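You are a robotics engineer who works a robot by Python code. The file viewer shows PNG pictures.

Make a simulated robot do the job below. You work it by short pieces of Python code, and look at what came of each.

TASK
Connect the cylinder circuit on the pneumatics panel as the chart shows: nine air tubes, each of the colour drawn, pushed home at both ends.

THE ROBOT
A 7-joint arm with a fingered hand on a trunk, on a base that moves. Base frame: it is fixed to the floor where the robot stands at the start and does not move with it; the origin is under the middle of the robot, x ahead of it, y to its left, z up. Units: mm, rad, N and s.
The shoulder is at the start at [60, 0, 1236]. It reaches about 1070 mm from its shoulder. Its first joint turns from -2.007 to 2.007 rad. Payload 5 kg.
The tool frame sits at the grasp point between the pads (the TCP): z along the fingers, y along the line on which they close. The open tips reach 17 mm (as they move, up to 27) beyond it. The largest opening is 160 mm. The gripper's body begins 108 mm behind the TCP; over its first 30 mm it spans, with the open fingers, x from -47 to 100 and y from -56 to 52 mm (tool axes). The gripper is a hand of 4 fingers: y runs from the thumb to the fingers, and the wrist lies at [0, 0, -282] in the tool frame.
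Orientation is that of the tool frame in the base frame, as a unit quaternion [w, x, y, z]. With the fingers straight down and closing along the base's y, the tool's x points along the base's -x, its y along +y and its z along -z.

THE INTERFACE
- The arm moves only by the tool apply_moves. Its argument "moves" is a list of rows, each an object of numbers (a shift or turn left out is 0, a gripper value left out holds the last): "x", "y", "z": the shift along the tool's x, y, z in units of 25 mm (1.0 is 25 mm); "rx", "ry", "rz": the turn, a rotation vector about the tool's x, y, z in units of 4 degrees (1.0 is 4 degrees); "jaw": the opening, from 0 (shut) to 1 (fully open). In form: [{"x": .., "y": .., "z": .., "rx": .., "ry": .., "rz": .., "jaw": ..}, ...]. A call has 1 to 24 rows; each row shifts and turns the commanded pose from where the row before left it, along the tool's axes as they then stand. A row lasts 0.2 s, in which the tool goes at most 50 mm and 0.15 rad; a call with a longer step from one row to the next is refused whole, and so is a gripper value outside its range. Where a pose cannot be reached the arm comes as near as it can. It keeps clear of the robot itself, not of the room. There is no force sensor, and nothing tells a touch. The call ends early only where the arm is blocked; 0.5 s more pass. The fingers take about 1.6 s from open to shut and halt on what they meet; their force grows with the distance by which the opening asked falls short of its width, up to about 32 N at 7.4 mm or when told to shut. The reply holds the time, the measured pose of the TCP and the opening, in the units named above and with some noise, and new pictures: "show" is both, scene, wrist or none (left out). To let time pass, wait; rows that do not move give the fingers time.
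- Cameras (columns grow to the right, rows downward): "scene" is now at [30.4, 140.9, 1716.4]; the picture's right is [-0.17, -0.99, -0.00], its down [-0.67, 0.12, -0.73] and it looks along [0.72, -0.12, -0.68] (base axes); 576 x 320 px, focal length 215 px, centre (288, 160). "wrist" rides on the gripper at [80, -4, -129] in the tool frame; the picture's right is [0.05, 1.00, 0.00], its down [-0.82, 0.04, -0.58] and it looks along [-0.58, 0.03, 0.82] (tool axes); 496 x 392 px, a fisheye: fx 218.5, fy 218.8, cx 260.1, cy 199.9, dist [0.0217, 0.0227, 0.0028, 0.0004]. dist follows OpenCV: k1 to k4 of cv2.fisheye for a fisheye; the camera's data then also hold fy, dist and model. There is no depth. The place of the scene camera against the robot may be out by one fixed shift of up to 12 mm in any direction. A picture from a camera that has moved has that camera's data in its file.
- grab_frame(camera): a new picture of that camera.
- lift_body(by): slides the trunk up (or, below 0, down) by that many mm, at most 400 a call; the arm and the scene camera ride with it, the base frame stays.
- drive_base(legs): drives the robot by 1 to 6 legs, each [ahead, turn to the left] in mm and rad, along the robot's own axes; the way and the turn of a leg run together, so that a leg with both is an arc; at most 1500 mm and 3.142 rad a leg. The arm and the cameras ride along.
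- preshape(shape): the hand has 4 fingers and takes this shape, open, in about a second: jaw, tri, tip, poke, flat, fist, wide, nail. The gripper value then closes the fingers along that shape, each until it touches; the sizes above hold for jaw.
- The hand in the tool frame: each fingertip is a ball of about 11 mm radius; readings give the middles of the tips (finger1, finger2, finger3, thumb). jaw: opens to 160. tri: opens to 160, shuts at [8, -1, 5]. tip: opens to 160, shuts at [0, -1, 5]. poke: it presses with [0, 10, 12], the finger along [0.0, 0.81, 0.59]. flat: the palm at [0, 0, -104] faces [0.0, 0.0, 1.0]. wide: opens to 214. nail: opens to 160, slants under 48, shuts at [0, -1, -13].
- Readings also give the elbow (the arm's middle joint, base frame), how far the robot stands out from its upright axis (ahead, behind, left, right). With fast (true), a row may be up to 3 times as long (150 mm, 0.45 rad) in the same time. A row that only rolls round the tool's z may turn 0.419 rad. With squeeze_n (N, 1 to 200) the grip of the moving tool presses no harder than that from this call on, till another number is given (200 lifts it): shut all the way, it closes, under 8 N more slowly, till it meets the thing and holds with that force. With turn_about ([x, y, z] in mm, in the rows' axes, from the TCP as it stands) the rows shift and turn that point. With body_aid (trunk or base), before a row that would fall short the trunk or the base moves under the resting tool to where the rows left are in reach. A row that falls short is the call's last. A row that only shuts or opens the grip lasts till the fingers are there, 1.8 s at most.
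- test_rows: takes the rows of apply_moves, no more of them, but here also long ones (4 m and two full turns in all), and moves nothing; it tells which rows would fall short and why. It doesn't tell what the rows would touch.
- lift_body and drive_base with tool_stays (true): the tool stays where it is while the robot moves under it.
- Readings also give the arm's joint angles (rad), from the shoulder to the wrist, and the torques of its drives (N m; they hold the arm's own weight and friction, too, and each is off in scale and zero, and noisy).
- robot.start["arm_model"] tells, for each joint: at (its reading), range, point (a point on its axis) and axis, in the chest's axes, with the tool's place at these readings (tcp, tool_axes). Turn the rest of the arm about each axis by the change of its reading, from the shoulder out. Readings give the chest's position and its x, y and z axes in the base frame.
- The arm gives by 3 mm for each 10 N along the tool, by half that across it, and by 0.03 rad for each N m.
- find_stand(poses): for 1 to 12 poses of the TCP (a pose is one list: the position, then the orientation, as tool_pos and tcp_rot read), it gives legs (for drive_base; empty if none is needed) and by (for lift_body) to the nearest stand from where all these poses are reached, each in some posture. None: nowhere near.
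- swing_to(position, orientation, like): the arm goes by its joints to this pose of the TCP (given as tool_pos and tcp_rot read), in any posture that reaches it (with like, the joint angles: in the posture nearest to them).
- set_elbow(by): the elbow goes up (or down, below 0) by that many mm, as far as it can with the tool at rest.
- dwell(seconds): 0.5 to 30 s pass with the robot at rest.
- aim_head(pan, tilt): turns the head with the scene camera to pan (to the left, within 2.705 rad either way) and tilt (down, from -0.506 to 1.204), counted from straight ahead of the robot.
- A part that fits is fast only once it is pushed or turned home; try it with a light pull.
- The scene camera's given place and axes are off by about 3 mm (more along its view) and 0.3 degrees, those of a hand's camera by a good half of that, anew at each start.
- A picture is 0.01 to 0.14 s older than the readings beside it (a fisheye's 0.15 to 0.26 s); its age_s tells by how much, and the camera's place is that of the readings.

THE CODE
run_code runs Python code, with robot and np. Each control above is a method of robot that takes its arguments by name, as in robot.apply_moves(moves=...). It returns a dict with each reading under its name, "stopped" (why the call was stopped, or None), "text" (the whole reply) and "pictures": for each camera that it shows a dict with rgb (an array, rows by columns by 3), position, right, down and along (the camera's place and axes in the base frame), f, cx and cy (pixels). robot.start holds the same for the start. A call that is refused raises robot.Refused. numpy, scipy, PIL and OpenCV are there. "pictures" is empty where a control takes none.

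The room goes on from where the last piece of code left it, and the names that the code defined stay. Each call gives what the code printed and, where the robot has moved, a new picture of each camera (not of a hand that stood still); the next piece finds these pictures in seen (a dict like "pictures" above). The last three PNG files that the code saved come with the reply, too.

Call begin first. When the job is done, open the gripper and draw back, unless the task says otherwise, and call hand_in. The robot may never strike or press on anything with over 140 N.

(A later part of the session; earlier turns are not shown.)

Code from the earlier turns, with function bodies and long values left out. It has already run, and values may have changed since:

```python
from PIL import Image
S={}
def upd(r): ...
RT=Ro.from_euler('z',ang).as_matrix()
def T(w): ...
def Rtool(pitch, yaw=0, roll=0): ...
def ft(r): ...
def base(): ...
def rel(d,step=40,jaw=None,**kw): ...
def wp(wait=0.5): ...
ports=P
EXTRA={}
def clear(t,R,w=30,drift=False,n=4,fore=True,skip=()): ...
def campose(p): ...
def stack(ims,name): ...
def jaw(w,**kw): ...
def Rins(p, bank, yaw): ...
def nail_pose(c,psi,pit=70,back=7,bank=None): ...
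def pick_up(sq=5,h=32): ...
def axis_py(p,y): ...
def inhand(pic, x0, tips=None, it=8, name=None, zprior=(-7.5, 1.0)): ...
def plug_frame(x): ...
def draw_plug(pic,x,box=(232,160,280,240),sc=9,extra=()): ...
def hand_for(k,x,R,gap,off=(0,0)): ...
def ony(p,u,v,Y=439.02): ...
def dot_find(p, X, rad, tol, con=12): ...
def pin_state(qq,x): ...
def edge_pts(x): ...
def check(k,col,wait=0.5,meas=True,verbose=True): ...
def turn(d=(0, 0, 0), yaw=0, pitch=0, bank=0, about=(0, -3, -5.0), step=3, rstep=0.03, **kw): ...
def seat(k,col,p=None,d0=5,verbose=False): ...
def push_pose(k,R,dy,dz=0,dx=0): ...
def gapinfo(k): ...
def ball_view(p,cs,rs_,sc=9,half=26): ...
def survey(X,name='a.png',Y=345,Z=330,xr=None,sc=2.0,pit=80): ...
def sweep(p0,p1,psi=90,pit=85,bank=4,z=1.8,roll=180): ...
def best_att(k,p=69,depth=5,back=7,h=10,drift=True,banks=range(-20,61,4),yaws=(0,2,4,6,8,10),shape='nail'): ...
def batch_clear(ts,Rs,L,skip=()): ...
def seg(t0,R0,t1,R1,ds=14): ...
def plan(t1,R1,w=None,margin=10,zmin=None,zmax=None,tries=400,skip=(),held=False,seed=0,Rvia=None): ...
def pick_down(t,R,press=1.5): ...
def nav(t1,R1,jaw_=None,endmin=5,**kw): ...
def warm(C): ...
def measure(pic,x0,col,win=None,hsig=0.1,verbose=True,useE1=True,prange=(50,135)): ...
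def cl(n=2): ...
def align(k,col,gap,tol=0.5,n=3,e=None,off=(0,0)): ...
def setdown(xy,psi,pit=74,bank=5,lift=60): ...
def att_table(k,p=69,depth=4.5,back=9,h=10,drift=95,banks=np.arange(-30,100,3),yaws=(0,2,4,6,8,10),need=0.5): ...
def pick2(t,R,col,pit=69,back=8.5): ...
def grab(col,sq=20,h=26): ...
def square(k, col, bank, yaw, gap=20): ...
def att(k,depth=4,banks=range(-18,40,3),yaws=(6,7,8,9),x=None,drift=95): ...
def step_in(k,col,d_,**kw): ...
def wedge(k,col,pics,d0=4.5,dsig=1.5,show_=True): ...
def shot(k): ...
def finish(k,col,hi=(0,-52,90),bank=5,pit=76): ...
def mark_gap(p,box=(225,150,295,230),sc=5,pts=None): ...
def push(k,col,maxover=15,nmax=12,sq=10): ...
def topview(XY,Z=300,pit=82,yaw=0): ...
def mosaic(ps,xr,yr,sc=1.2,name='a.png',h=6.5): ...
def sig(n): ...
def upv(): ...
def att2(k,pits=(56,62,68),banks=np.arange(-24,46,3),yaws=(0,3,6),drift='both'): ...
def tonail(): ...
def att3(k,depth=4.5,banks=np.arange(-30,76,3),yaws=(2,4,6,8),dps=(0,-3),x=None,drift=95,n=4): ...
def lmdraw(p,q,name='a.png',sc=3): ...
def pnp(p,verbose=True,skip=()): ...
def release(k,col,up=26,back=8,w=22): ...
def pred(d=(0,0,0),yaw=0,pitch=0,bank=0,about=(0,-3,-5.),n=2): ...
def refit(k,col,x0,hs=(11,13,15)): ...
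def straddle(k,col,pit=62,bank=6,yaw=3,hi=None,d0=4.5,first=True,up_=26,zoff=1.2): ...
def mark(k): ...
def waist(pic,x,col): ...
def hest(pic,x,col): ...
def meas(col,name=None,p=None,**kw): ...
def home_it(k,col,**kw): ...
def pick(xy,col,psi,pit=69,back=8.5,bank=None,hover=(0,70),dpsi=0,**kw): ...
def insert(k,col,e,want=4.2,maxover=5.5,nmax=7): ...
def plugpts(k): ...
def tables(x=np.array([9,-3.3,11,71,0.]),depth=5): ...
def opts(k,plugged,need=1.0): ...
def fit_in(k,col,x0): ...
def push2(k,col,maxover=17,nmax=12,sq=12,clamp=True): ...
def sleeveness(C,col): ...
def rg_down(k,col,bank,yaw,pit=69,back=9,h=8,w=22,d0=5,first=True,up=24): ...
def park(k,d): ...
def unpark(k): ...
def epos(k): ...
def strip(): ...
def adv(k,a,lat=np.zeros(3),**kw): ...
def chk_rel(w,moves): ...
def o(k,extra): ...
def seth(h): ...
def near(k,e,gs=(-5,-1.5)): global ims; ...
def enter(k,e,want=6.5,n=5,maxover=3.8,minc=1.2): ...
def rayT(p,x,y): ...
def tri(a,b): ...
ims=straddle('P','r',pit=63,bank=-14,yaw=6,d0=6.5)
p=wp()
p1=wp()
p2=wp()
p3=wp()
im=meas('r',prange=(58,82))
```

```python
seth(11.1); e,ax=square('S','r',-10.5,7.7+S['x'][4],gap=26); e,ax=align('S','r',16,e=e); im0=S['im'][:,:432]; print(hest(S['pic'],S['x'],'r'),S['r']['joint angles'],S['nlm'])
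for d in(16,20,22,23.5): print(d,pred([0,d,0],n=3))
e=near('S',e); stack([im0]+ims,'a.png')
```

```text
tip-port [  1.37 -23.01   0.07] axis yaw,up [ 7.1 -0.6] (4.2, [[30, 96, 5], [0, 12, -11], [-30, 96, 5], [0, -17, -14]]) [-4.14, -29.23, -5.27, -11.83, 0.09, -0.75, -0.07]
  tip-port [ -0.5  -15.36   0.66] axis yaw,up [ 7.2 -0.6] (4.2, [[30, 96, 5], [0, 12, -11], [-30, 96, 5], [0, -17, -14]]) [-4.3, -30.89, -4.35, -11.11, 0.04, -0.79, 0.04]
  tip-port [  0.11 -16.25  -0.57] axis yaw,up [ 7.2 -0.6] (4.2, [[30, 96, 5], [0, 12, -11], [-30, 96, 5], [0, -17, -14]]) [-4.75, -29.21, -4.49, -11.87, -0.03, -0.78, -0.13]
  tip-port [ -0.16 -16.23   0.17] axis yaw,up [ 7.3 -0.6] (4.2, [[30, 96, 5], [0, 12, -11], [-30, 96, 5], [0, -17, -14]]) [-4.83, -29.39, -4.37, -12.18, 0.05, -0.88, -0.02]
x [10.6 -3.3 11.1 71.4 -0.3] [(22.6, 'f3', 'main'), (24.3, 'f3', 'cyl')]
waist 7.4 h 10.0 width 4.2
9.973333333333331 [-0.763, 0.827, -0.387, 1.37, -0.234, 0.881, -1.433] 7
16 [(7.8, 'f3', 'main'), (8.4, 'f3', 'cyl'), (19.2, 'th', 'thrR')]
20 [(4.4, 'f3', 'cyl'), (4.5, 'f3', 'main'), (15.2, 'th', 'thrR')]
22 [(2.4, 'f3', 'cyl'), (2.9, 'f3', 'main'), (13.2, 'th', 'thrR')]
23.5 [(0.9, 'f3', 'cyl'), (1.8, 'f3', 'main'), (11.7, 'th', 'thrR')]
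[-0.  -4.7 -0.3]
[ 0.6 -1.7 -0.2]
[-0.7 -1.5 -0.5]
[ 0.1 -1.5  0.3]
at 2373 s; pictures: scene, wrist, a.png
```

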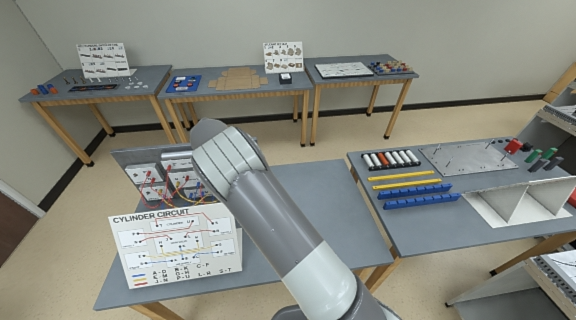

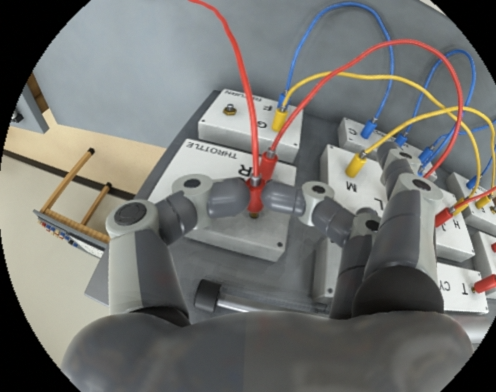

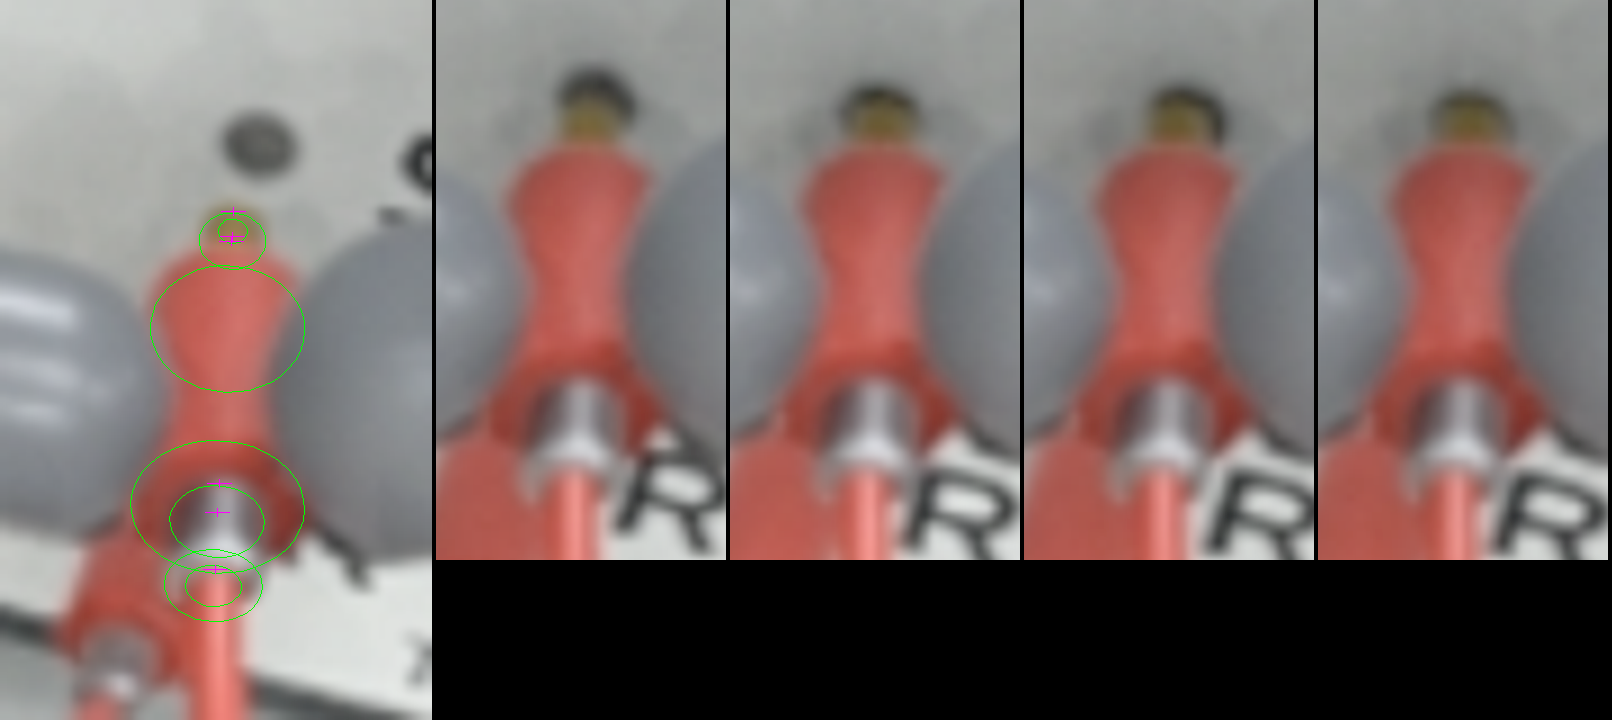

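```python
u=upv(); ty=RT.T@S['R'][:,1]; ty[1]=0; ims=[]; e=adv('S',1.7,0.6*(0.2*u-e)*[1,0,1])
for i in range(6):
    e=adv('S',1.6,0.4*(0.1*u-e)*[1,0,1]*(e[1]<2.2)+ty*0.45*(e[1]>=2.2))
    if S['over']>3.8 or e[1]>5.6 or (e[1]<2.0 and S['over']>1.8) or cl(1)[0][0]<2.2: break
stack(ims[-6:],'a.png')
```

```text
[-0.   0.   0.1] ov 0.1 j6 0.1 w 4.2 (7.5, 'f3', 'main')
[-0.2  1.1 -0.1] ov 0.6 j6 -0.1 w 4.2 (6.4, 'f3', 'main')
[ 0.1  2.7 -0.1] ov 0.7 j6 -0.5 w 3.6 (5.2, 'f3', 'main')
[ 0.3  3.1 -0.1] ov 1.9 j6 -1.0 w 3.8 (4.7, 'f3', 'main')
[ 0.1  4.3 -0.3] ov 2.3 j6 -1.6 w 3.8 (3.7, 'f3', 'main')
[-0.4  6.1 -0.9] ov 2.1 j6 -1.6 w 3.8 (1.9, 'f3', 'main')
at 2381 s; pictures: scene, wrist, a.png
```

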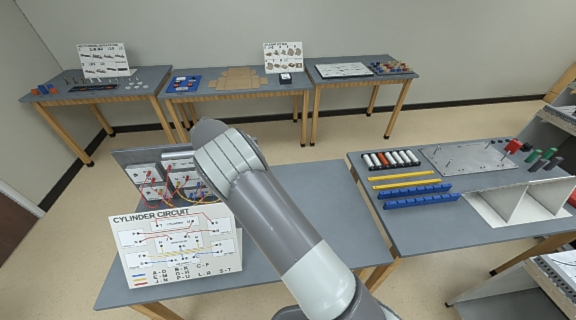

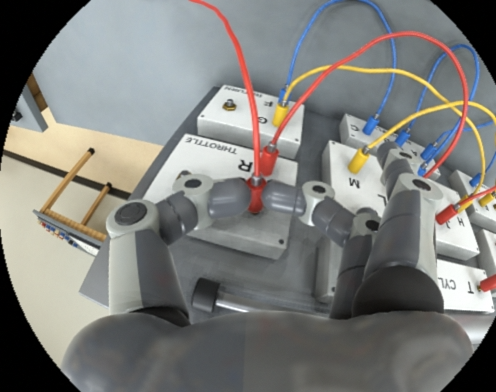

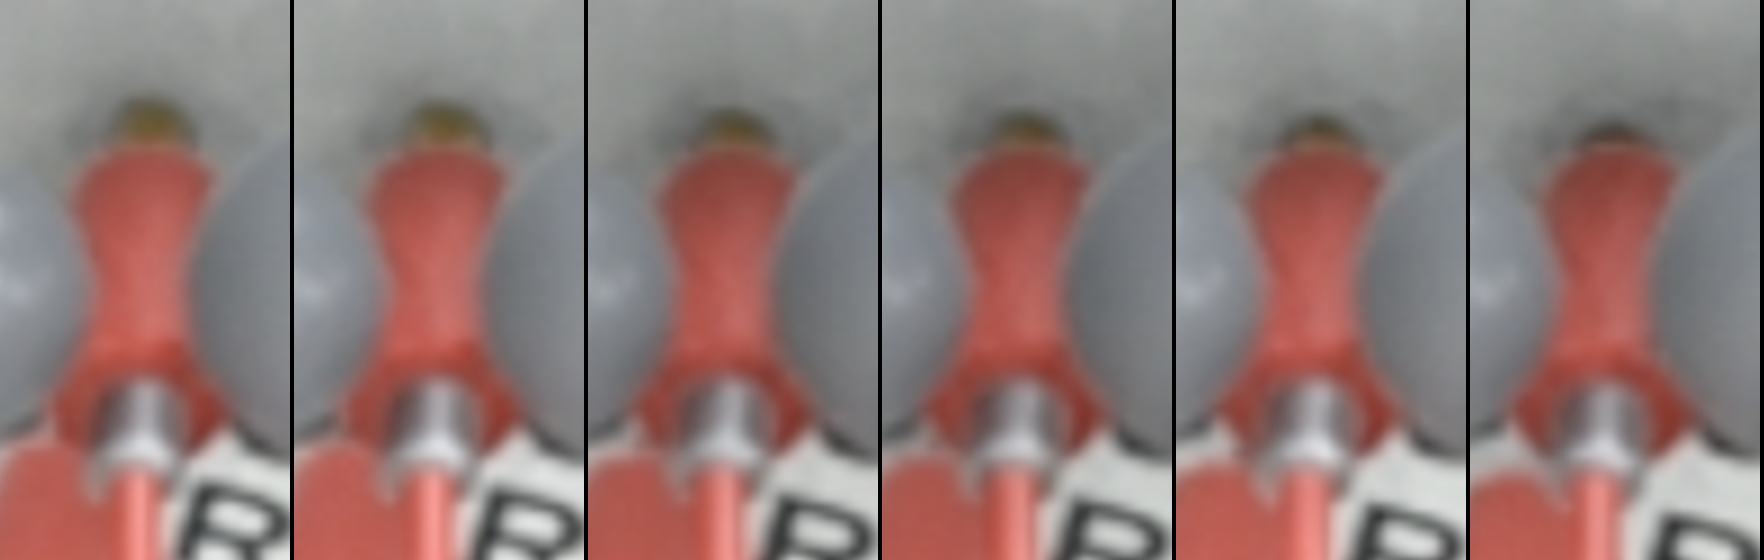

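```python
turn([0,-1.2,0],step=2); e=epos('S'); print(np.round(e,1),cl()); S['over']=0
cp,cR=campose(S['qq']); cs=[clear(cp,cR,12,dr,n=1,fore=False)[0] for dr in(102,110,118)]+[clear(cp+s*(u*26+[0,-8,0]),cR,16,False,n=1,fore=False)[0] for s in(0,0.3,0.6,1)]; print(cs)
assert min(c[0] for c in cs)>-0.5
ims=release('S','r',w=16); stack(ims,'a.png'); att2('S',pits=(62,),yaws=(3,6,8),banks=np.arange(-27,60,3))
```

```text
[-0.5  6.1 -0.5] [(2.0, 'f3', 'cyl'), (2.2, 'f3', 'main')]
[(3.8, 'f3', 'cyl'), (6.1, 'f3', 'cyl'), (7.3, 'f3', 'cyl'), (9.0, 'f3', 'cyl'), (11.4, 'f3', 'cyl'), (13.9, 'f3', 'cyl'), (17.3, 'f3', 'cyl')]
wedge S d,dx,dz [ 6.6  2.6 -3.4] misfit 0.16
S pit 62 yaw 3 [(-15, 3.7), (-18, 1.5), (-12, 0.5), (-21, -0.8), (57, -1.0)]
S pit 62 yaw 6 [(-15, 7.7), (-18, 5.7), (-12, 5.1), (57, 4.2), (-21, 4.1)]
S pit 62 yaw 8 [(-15, 10.6), (-18, 8.7), (-12, 8.4), (57, 7.6), (-21, 7.4)]
at 2387 s; pictures: scene, wrist, a.png
```

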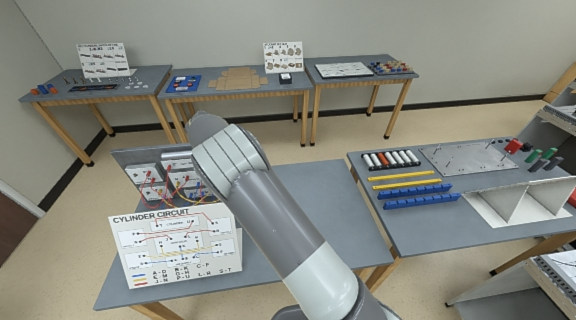

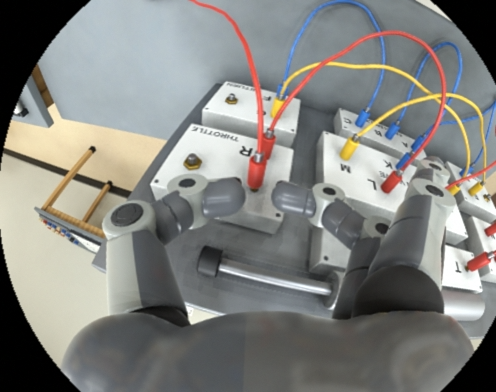

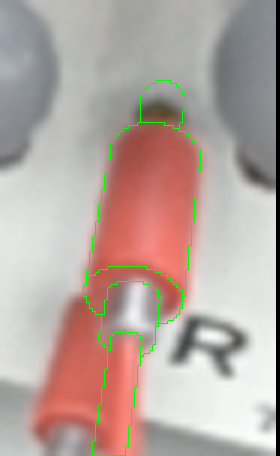

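```python
turn(upv()*20+[0,-15,0],step=8)
ims=straddle('S','r',pit=63,bank=-15,yaw=6.5,d0=6.6); stack(ims,'a.png')
```

```text
wedge S d,dx,dz [ 6.5  2.5 -3. ] misfit 0.15
wedge S d,dx,dz [ 6.5  2.6 -2.3] misfit 0.02
wedge S d,dx,dz [ 6.6  2.6 -2.3] misfit 0.02
gap [  2.9 -43.1  -2.2] want [  3.3 -43.5  -1.6] [(26.9, 'thtip', 'thrR'), (28.3, 'f2tip', 'ferR')]
at 2398 s; pictures: scene, wrist, a.png
```

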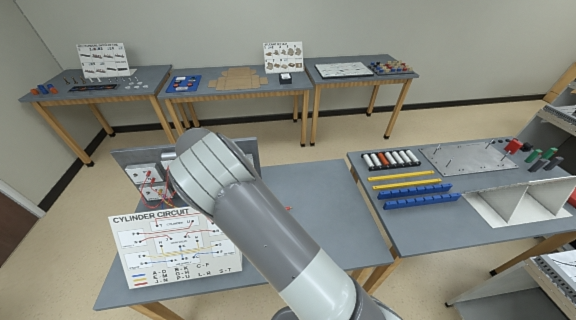

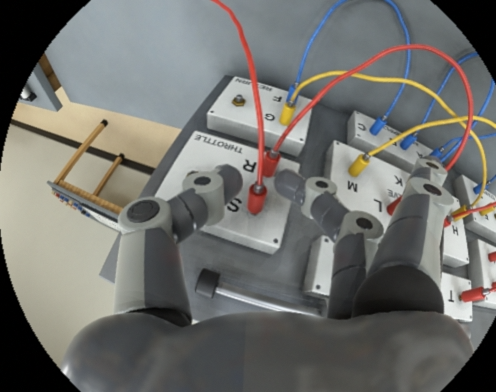

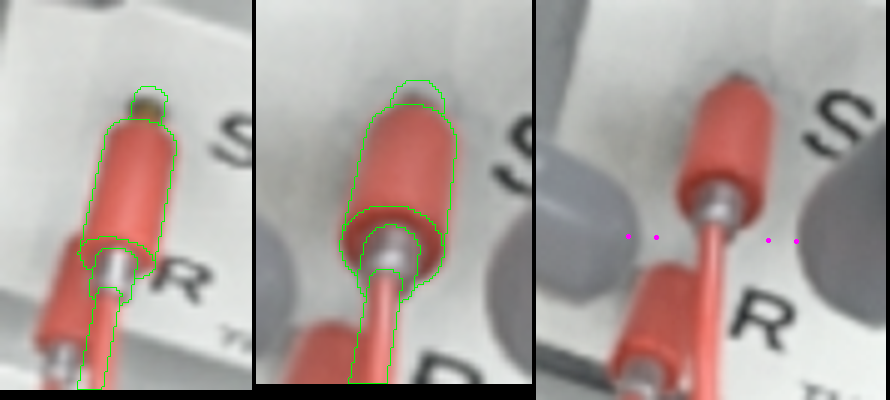

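```python
turn([0.2,0,0.8],step=2); shot('S'); print(np.round(gapinfo('S'),1)); home=home_it('S','r',bank=-12,hi=(-12,-52,90))
```

```text
[  2.8 -42.9  -1.5]
clamp w 3.3 [  3.1 -43.2  -0.7]
(1.6,-42.1,-0.2) ov2 w2.8 j-1.2 | (0.3,-40.2,-0.1) ov3 w2.8 j-1.9 | (0.3,-39.1,0.1) ov5 w2.9 j-2.8 | (-0.3,-36.2,0.6) ov5 w2.9 j-2.8 | (-0.0,-34.2,-0.3) ov6 w2.9 j-3.4 | (-0.1,-34.1,-0.3) ov9 w2.9 j-4.7 (9.9, 'f3', 'cyl')
home
wedge S d,dx,dz [12.9  0.7  0.5] misfit 0.2
seat S depth 13.1 [13.  13.7 11.5] view 55
['A', 'B', 'C', 'D', 'E', 'F', 'G', 'H', 'J', 'K', 'L', 'M', 'N', 'P', 'R', 'S', 'T']
at 2417 s; pictures: scene, wrist, b.png
```

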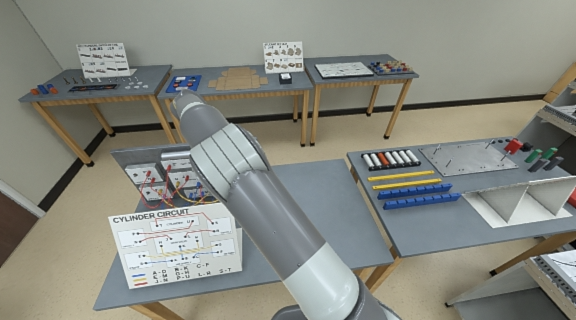

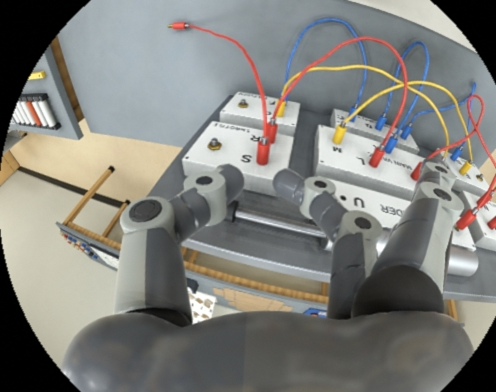

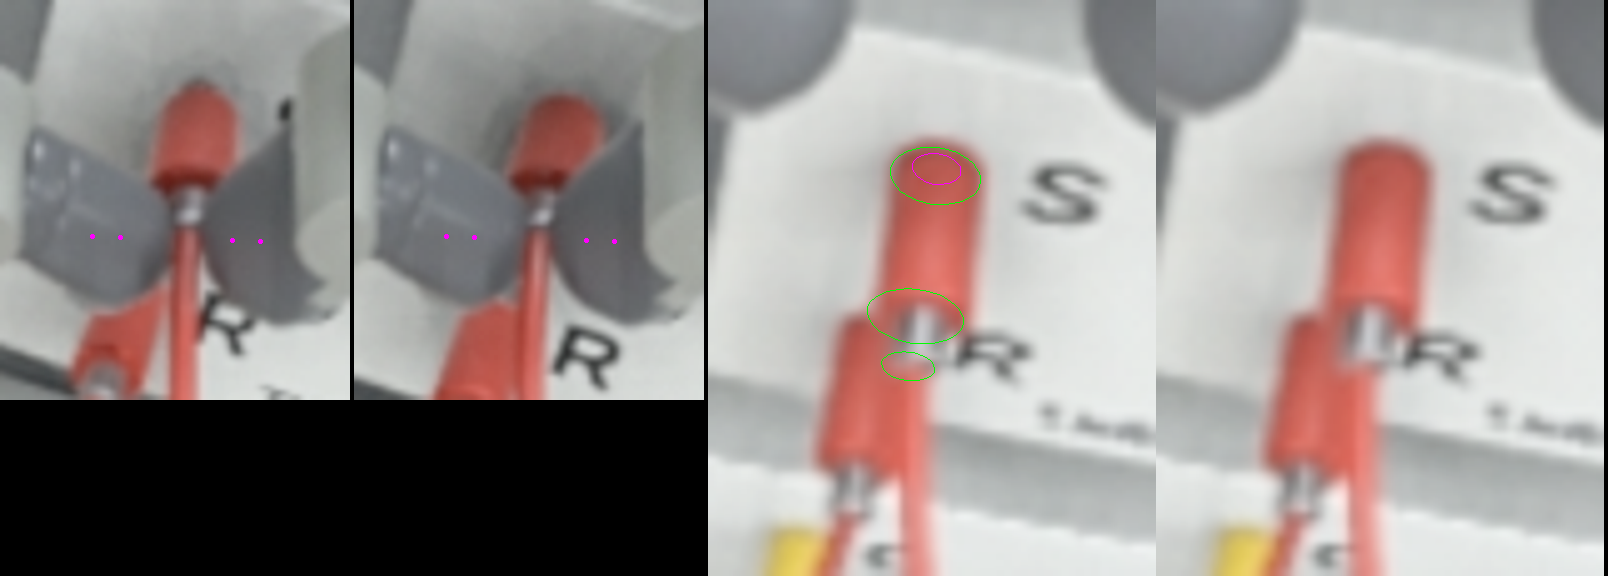

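```python
EXTRA.pop('tubeT',None); tubeS=np.array([ports['S']+[0.1*(y-35),-y,-0.25*(y-35)] for y in np.arange(36,90,6)]); EXTRA['tubeS']=(tubeS,2.5)
for pt in(66,72,78): print(pt); att3('U',depth=7,banks=np.arange(-30,93,3),yaws=(0,2,4,8),dps=(0,),x=np.array([9,-3,11,pt,0.]),n=6)
nav([440,350,360],Rtool(76,0,180),step=20); tonail(); jaw(22)
R=Rins(64,22,1); u=RT.T@R@np.array([-np.cos(np.radians(67)),0,-np.sin(np.radians(67))]); x=np.array([9.5,-2,8,67,0.])
nav(hand_for('T',x,R,-8)+u*45+[0,-15,0],R,step=15,rstep=0.08); unpark('T')
s=shot('T'); z,m=wedge('T','r',[s],d0=8,dsig=3); stack(S['wim'],'a.png'); print(S['r']['joint angles'])
```

```text
66
U dp 0 yaw 0 [(51, 8.6), (60, 8.6), (57, 8.6), (54, 8.6), (63, 7.6), (66, 6.3)] [(8.6, 'thtip', 'cyl'), (9.0, 'f3', 'cylb')]
U dp 0 yaw 2 [(57, 8.1), (51, 8.1), (54, 8.1), (60, 7.3), (48, 5.9), (63, 5.6)] [(8.1, 'thtip', 'cyl'), (9.3, 'th', 'tubeS')]
U dp 0 yaw 4 [(51, 7.5), (57, 7.4), (54, 7.2), (48, 5.7), (60, 5.1), (63, 3.5)] [(7.5, 'th', 'ferS'), (7.6, 'th', 'tubeS')]
U dp 0 yaw 8 [(48, 4.4), (45, 4.0), (54, 3.8), (51, 3.6), (57, 3.2), (42, 1.2)] [(4.4, 'th', 'ferS'), (4.6, 'th', 'plugS')]
72
U dp 0 yaw 0 [(54, 9.2), (57, 9.1), (60, 7.8), (51, 6.7), (63, 5.5), (66, 3.9)] [(9.2, 'th', 'ferS'), (9.3, 'th', 'tubeS')]
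U dp 0 yaw 2 [(57, 7.4), (54, 7.3), (51, 6.6), (60, 5.7), (63, 3.6), (48, 3.4)] [(7.4, 'th', 'ferS'), (7.7, 'th', 'tubeS')]
U dp 0 yaw 4 [(51, 6.1), (57, 5.9), (54, 5.5), (60, 3.6), (48, 3.3), (63, 1.7)] [(6.1, 'th', 'ferS'), (6.2, 'th', 'plugS')]
U dp 0 yaw 8 [(48, 3.0), (45, 2.2), (51, 2.0), (57, 2.0), (54, 1.8), (-27, -0.1)] [(3.0, 'th', 'plugS'), (4.0, 'th', 'ferS')]
78
U dp 0 yaw 0 [(60, 3.6), (63, 3.5), (57, 3.5), (51, 3.4), (54, 3.4), (66, 1.9)] [(3.6, 'palm', 'cylb'), (6.0, 'th', 'ferS')]
U dp 0 yaw 2 [(60, 2.7), (57, 2.5), (51, 2.4), (54, 2.4), (63, 1.6), (48, 1.0)] [(2.7, 'palm', 'cylb'), (3.9, 'th', 'ferS')]
U dp 0 yaw 4 [(60, 1.7), (57, 1.4), (51, 1.3), (54, 1.3), (48, 1.1), (63, -0.3)] [(1.7, 'palm', 'cylb'), (1.9, 'th', 'ferS')]
U dp 0 yaw 8 [(45, 0.1), (-27, 0.1), (-21, -0.4), (-24, -0.4), (57, -0.7), (54, -0.9)] [(0.1, 'palm', 'cylb'), (1.0, 'f3', 'cylb')]
wedge T d,dx,dz [ 8.2  0.1 -2.5] misfit 0.02
[-0.806, 0.902, -0.243, 1.084, 0.117, 0.684, -1.15]
at 2426 s; pictures: scene, wrist, a.png
```

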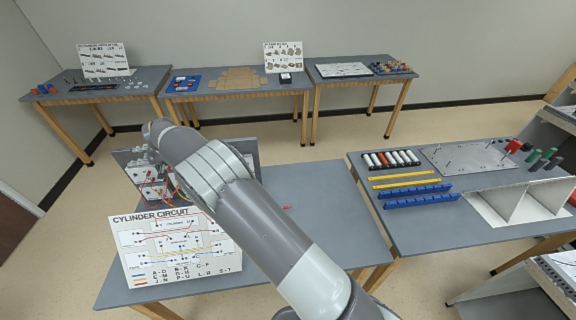

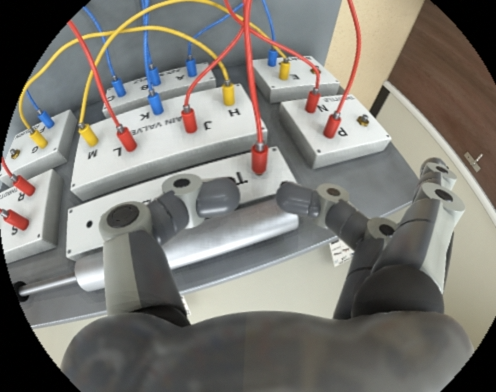

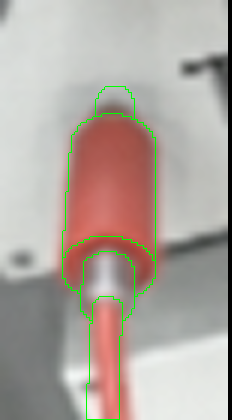

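```python
ims=rg_down('T','r',22,1,pit=61,back=9,h=7.8,d0=8.2); stack(ims,'a.png')
```

```text
wedge T d,dx,dz [ 8.7  0.1 -3. ] misfit 0.02
move [ -4.6   4.  -13.6] [(14.6, 'th', 'cyl'), (15.0, 'thtip', 'cyl')]
move [-3.5  0.7 -9.5] [(14.2, 'th', 'cyl'), (14.7, 'thtip', 'cyl')]
err [ 0.2  0.  -0.5] [(14.2, 'th', 'cyl'), (14.6, 'thtip', 'cyl')]
plug in hand [ 9.4 -1.6  7.8 65.4  0.9] res [ 0.  -0.   0.1 -0.1] w 7.7 21.0
at 2431 s; pictures: scene, wrist, a.png
```

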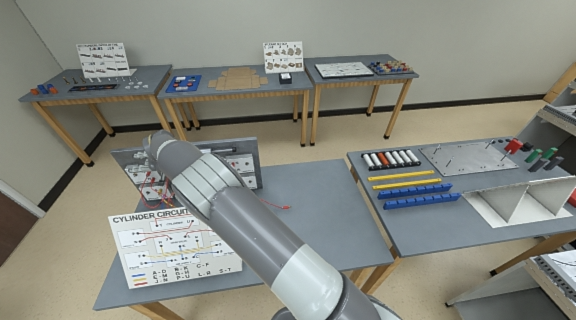

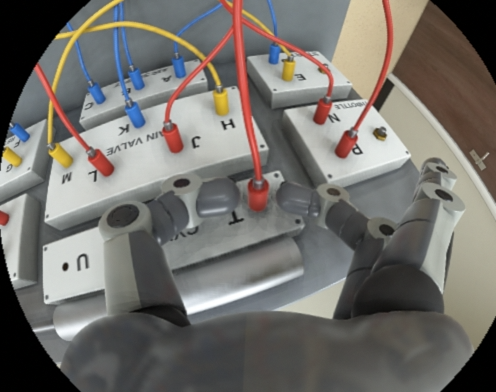

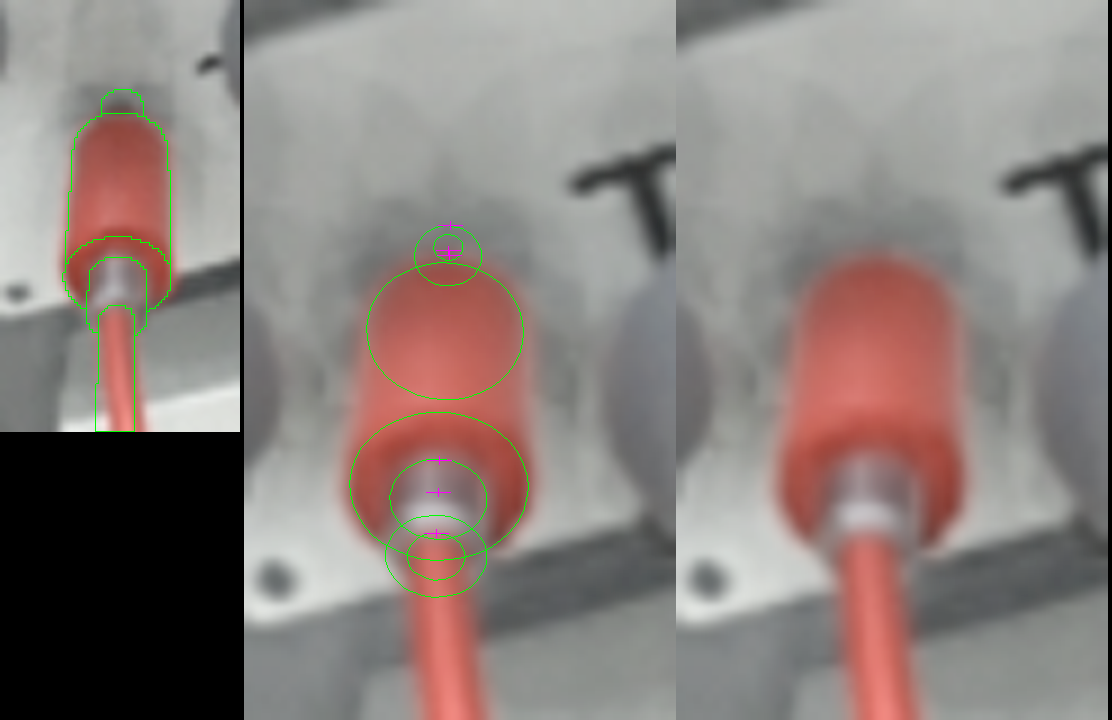

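```python
ty=RT.T@S['R'][:,1]; ty[1]=0; rel(ty*0.7+[0,1.3,0],step=2)
j0=np.array(S['r']['joint torques']); jaw(0,squeeze_n=5); S['drift']=True; jaw(0,squeeze_n=16); robot.dwell(seconds=0.6); shot('T'); print(ft(S['r']),np.round(np.array(S['r']['joint torques'])-j0,1),cl())
im0=refit('T','r',S['x'],hs=(9,))
ims=[im0[:,432:]]
for d in (3,5,9):
    turn(np.array([0.0,-1,-0.06])*d,step=2); shot('T'); print(ft(S['r']),np.round(np.array(S['r']['joint torques'])-j0,1)); ims.append(refit('T','r',S['x'],hs=(9,))[:,432:])
stack(ims,'a.png')
```

```text
(2434.8, 6.8, [[30, 96, 4], [0, 13, -12], [-30, 95, 4], [0, -17, -14]]) [-1.   0.3 -1.1  0.  -0.   0.3  0.1] [(10.3, 'f3', 'back'), (13.1, 'th', 'cyl')]
9 [10.5 -2.   9.  66.5 -0.5] tip [-0.1 11.8 -0.3] at face [-0.5  0.  -1.4] [-1.6  5. ]
[-4.59, -34.11, -3.42, -12.8, 0.47, -1.16, -0.07] 6.8 [(10.3, 'f3', 'back'), (13.1, 'th', 'cyl')]
(2436.0, 6.9, [[30, 96, 4], [0, 13, -12], [-30, 95, 4], [0, -17, -14]]) [-2.7  1.4  0.3  1.3  0.1  0.9  0.1]
9 [10.3 -1.9  9.  68.4  0.3] tip [-0.2 10.4  0.8] at face [-0.4  0.  -0.5] [-1.6  7.2]
[-6.23, -33.07, -2.03, -11.5, 0.64, -0.54, -0.02] 6.9 [(11.8, 'f3', 'back'), (14.5, 'th', 'cyl')]
(2437.5, 6.9, [[30, 96, 4], [0, 13, -12], [-30, 95, 4], [0, -17, -14]]) [-0.7  0.2 -0.7 -0.6  0.  -0.   0.1]
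9 [10.  -1.9  9.  69.7 -0.7] tip [0.8 3.8 1.5] at face [0.6 0.  1. ] [-3.1  8. ]
[-4.28, -34.17, -2.95, -13.45, 0.54, -1.49, -0.04] 6.9 [(18.0, 'f3', 'back'), (20.9, 'th', 'cyl')]
(2439.4, 6.6, [[30, 96, 4], [0, 13, -12], [-30, 95, 4], [0, -17, -14]]) [ 0.1  0.  -1.2 -0.3  0.1  0.   0. ]
9 [10.1 -2.   9.  69.4 -0.8] tip [ 0.5 -5.3  0.5] at face [0.8 0.  1.2] [-3.   7.7]
[-3.49, -34.42, -3.52, -13.15, 0.58, -1.43, -0.11] 6.6 [(27.3, 'f3', 'back'), (30.0, 'th', 'cyl')]
at 2439 s; pictures: scene, wrist, a.png
```

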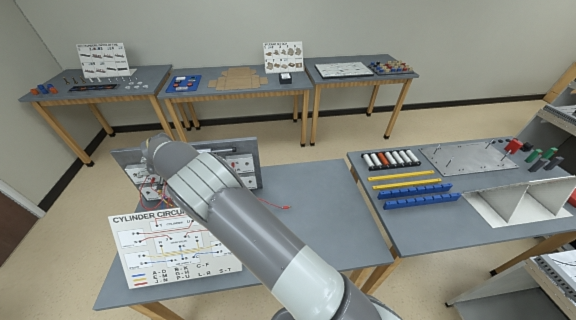

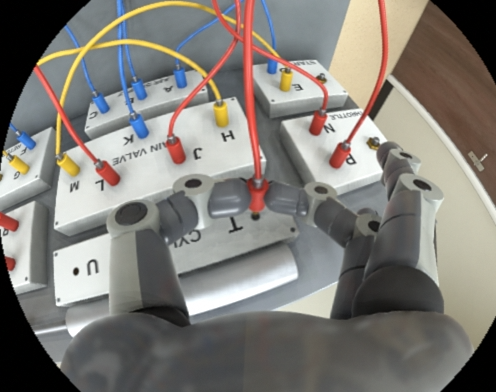

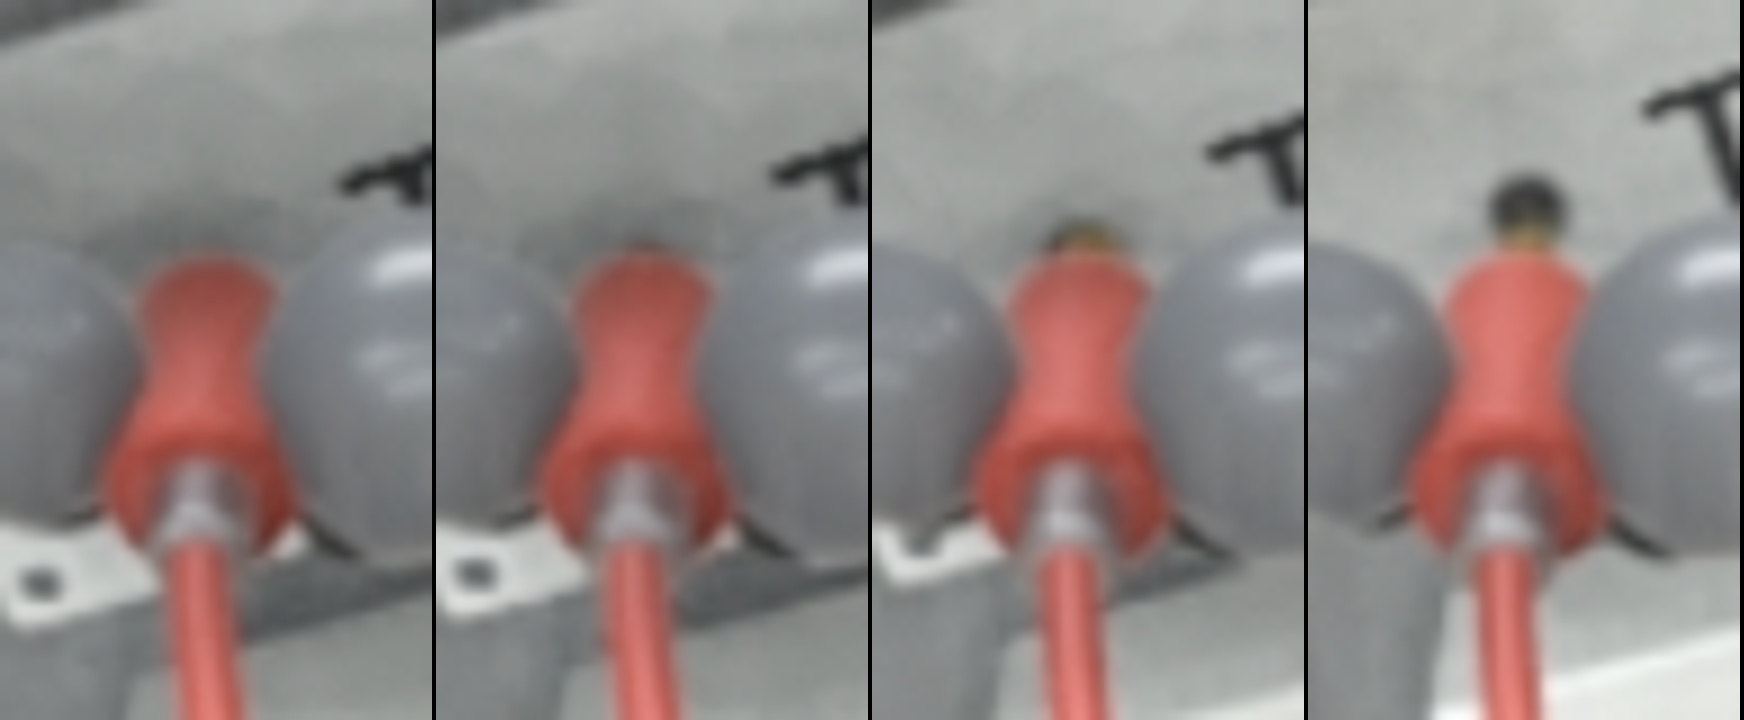

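```python
jaw(0,squeeze_n=24); turn([0,-16,8],step=6); S['x']=np.array([10.1,-2,9,68,-0.8])
nav([330,375,285],Rins(67,40,1),step=12,rstep=0.06,held=True); nav([412,375,278],Rins(68,55,1),step=10,rstep=0.06,held=True)
im=meas('r',prange=(58,88)); Image.fromarray(im).save('b.png'); print(ft(S['r']),S['r']['joint angles'])
```

```text
waist 7.5 h 9.5 width 5.4
plug in hand [ 8.3 -2.1  9.5 68.8 -1.6] res [ 0.3 -3.6  0.1  0.1] w 6.2 23.5
(2446.1, 5.4, [[30, 96, 4], [0, 13, -12], [-30, 95, 4], [0, -16, -14]]) [0.398, 1.042, 1.028, 1.728, 0.33, 0.08, -1.733]
at 2446 s; pictures: scene, wrist, b.png
```

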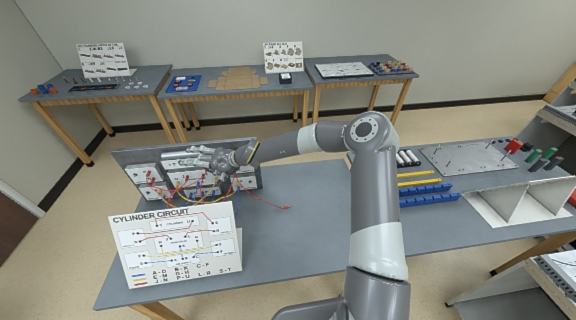

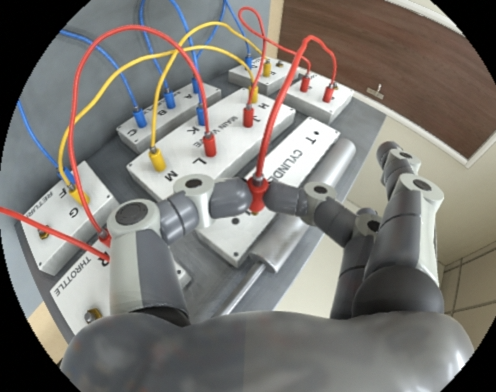

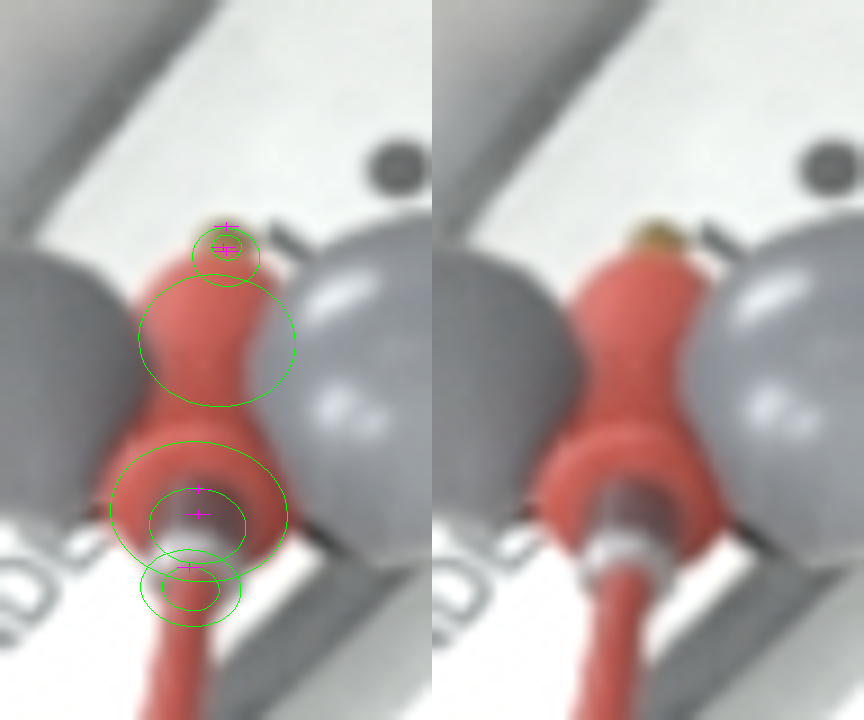

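```python
seth(9.7); e,ax=square('U','r',55,1+S['x'][4]*0.5,gap=26); e,ax=align('U','r',16,e=e); im0=S['im'][:,:432]; print(hest(S['pic'],S['x'],'r'),S['r']['joint angles'],S['nlm'],S['bias'])
for d in(16,22,24): print(d,pred([0,d,0],n=3))
e=near('U',e); stack([im0]+ims,'a.png')
```

```text
tip-port [  2.28 -24.18  -1.17] axis yaw,up [0.  0.3] (5.3, [[30, 96, 4], [0, 13, -12], [-30, 95, 4], [0, -16, -14]]) [-4.51, -25.96, 12.31, -6.79, 0.59, -0.53, -0.07]
  tip-port [  0.62 -16.66   0.53] axis yaw,up [-0.2  0.3] (5.3, [[30, 96, 4], [0, 13, -12], [-30, 95, 4], [0, -16, -14]]) [-3.25, -25.63, 12.97, -6.51, 0.67, -0.47, -0.04]
  tip-port [ -0.34 -15.3    0.29] axis yaw,up [-0.2  0.2] (5.3, [[30, 96, 4], [0, 13, -12], [-30, 95, 4], [0, -16, -14]]) [-4.23, -26.28, 13.26, -6.75, 0.6, -0.52, 0.02]
x [ 8.4 -2.1  9.7 68.9 -1.7] [(7.4, 'th', 'tubeS'), (18.5, 'f3', 'cylb')]
waist 7.4 h 9.6 width 5.3
9.623333333333333 [0.387, 1.107, 1.016, 1.658, 0.281, 0.127, -1.766] 9 [ 3.044 -0.206 -0.191]
16 [(5.4, 'th', 'tubeS'), (7.8, 'th', 'ferS'), (10.6, 'th', 'plugS')]
22 [(4.8, 'th', 'tubeS'), (4.9, 'th', 'ferS'), (6.4, 'th', 'plugS')]
24 [(4.2, 'th', 'ferS'), (4.4, 'th', 'tubeS'), (5.2, 'th', 'plugS')]
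[-0.2 -5.1 -0.4]
[ 0.3 -0.9  0.4]
at 2453 s; pictures: scene, wrist, a.png
```

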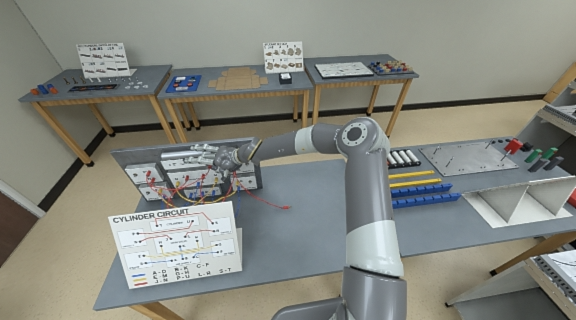

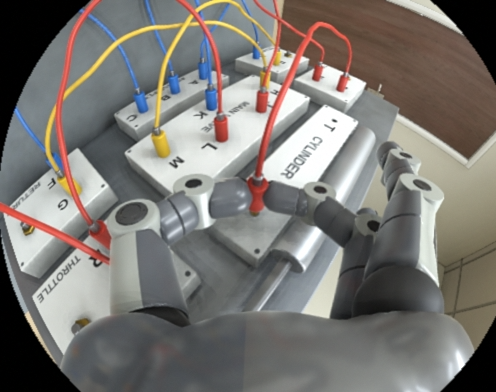

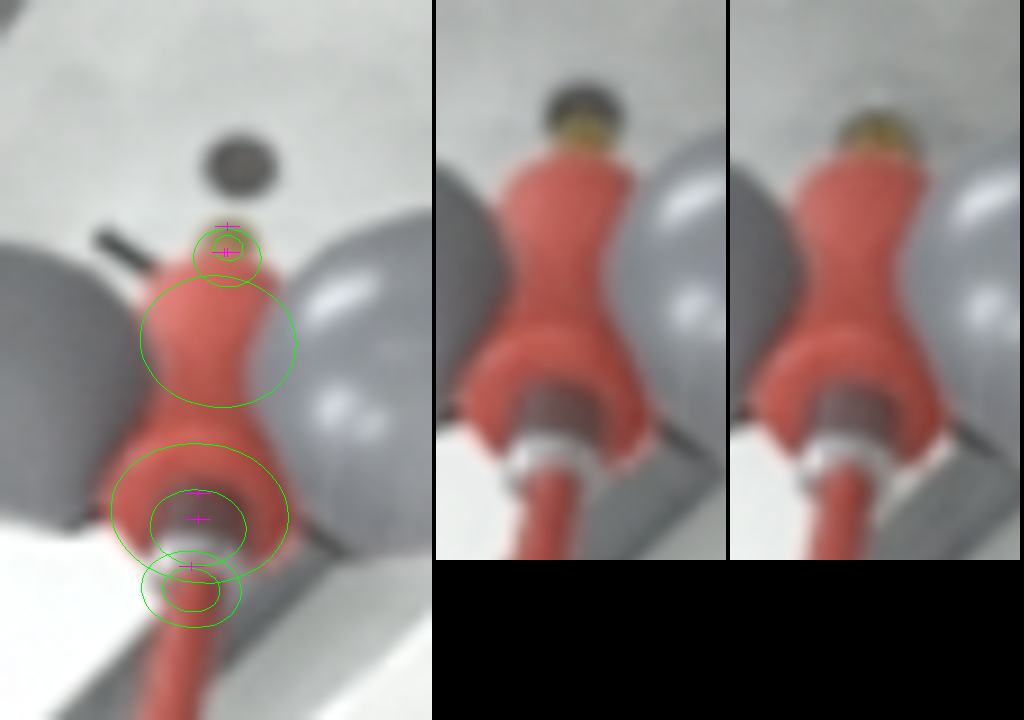

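```python
u=upv(); ims=[]; e=adv('U',1.6,0.8*(-0.2*u-e)*[1,0,1])
for i in range(5):
    e=adv('U',1.8,0.4*(-0.2*u-e)*[1,0,1])
    if S['over']>3.8 or e[1]>7 or (e[1]<2.2 and S['over']>1.8): break
stack(ims,'a.png')
```

```text
[ 0.2  0.4 -0.1] ov 0.3 j6 -0.0 w 5.3 (4.9, 'th', 'tubeS')
[ 0.2  2.3 -0.4] ov 0.2 j6 -0.1 w 5.3 (4.5, 'th', 'tubeS')
[-0.2  2.7  0.2] ov 1.6 j6 -0.5 w 5.3 (4.9, 'th', 'tubeS')
[-0.8  2.9  0. ] ov 3.2 j6 -1.5 w 5.5 (5.4, 'th', 'tubeS')
[-1.2  2.9 -0. ] ov 5.0 j6 -1.9 w 5.5 (5.8, 'th', 'tubeS')
at 2459 s; pictures: scene, wrist, a.png
```

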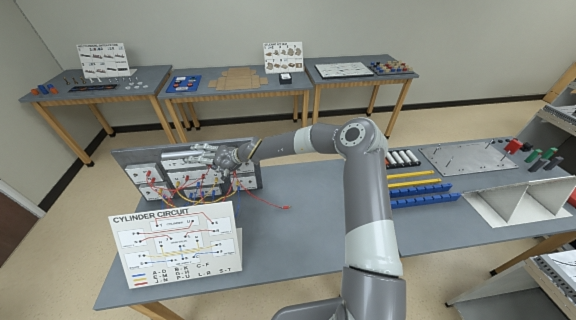

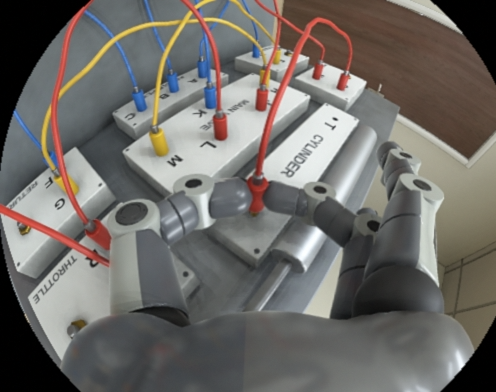

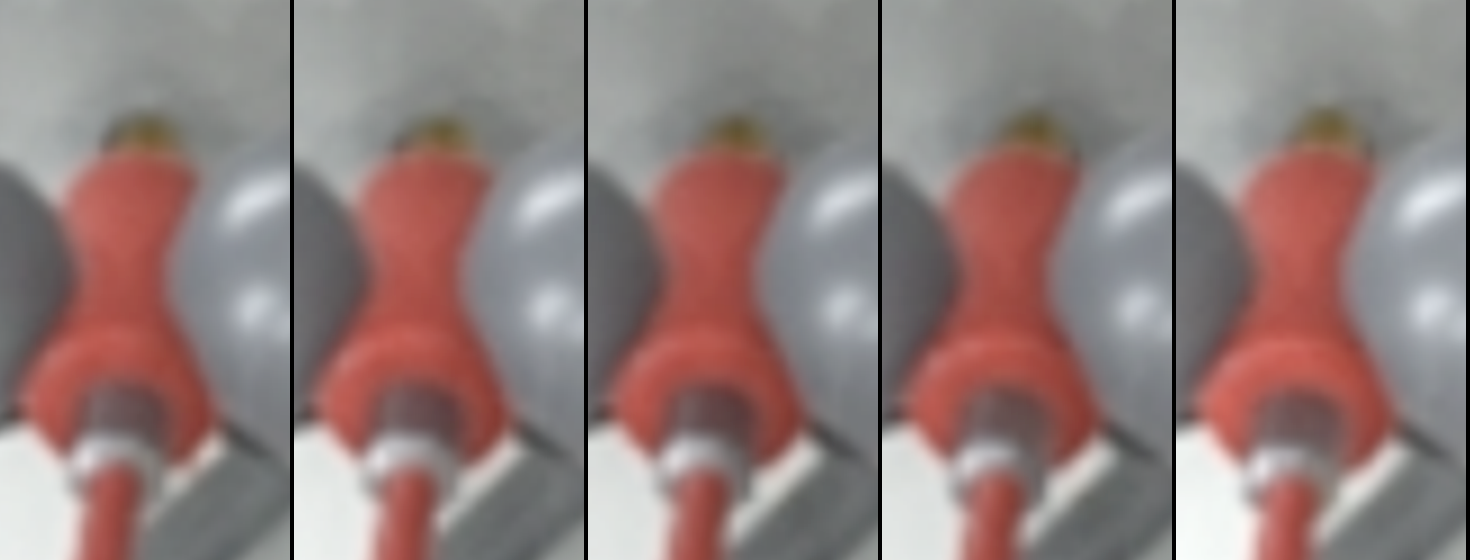

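```python
turn([0,-S['over']-19,0],step=3); S['h']=8.3; S['x']=np.array([6.6,-2.1,8.3,70,-1.7])
e,ax=align('U','r',16); im0=S['im'][:,:432]; print(hest(S['pic'],S['x'],'r'))
e=near('U',e); stack([im0]+ims,'a.png')
```

```text
tip-port [  1.97 -19.12   0.63] axis yaw,up [-1.5  0.5] (5.4, [[30, 96, 4], [0, 12, -12], [-30, 95, 4], [0, -17, -13]]) [-4.54, -25.96, 13.03, -7.78, 0.72, -0.29, -0.04]
  tip-port [  0.15 -15.71   0.23] axis yaw,up [-1.3  0.5] (5.4, [[30, 96, 4], [0, 12, -12], [-30, 95, 4], [0, -17, -13]]) [-4.03, -25.98, 13.62, -7.32, 0.69, -0.32, -0.06]
x [ 6.  -2.4  8.3 70.  -2.1] [(8.5, 'th', 'tubeS'), (16.7, 'f3', 'cylb')]
waist 7.1 h 10.2 width 5.4
10.223333333333333
[ 0.1 -5.8  0.4]
[-0.5 -1.1  0.4]
[-0.5 -1.1  0.3]
[ 0.3 -1.9 -0.1]
at 2468 s; pictures: scene, wrist, a.png
```

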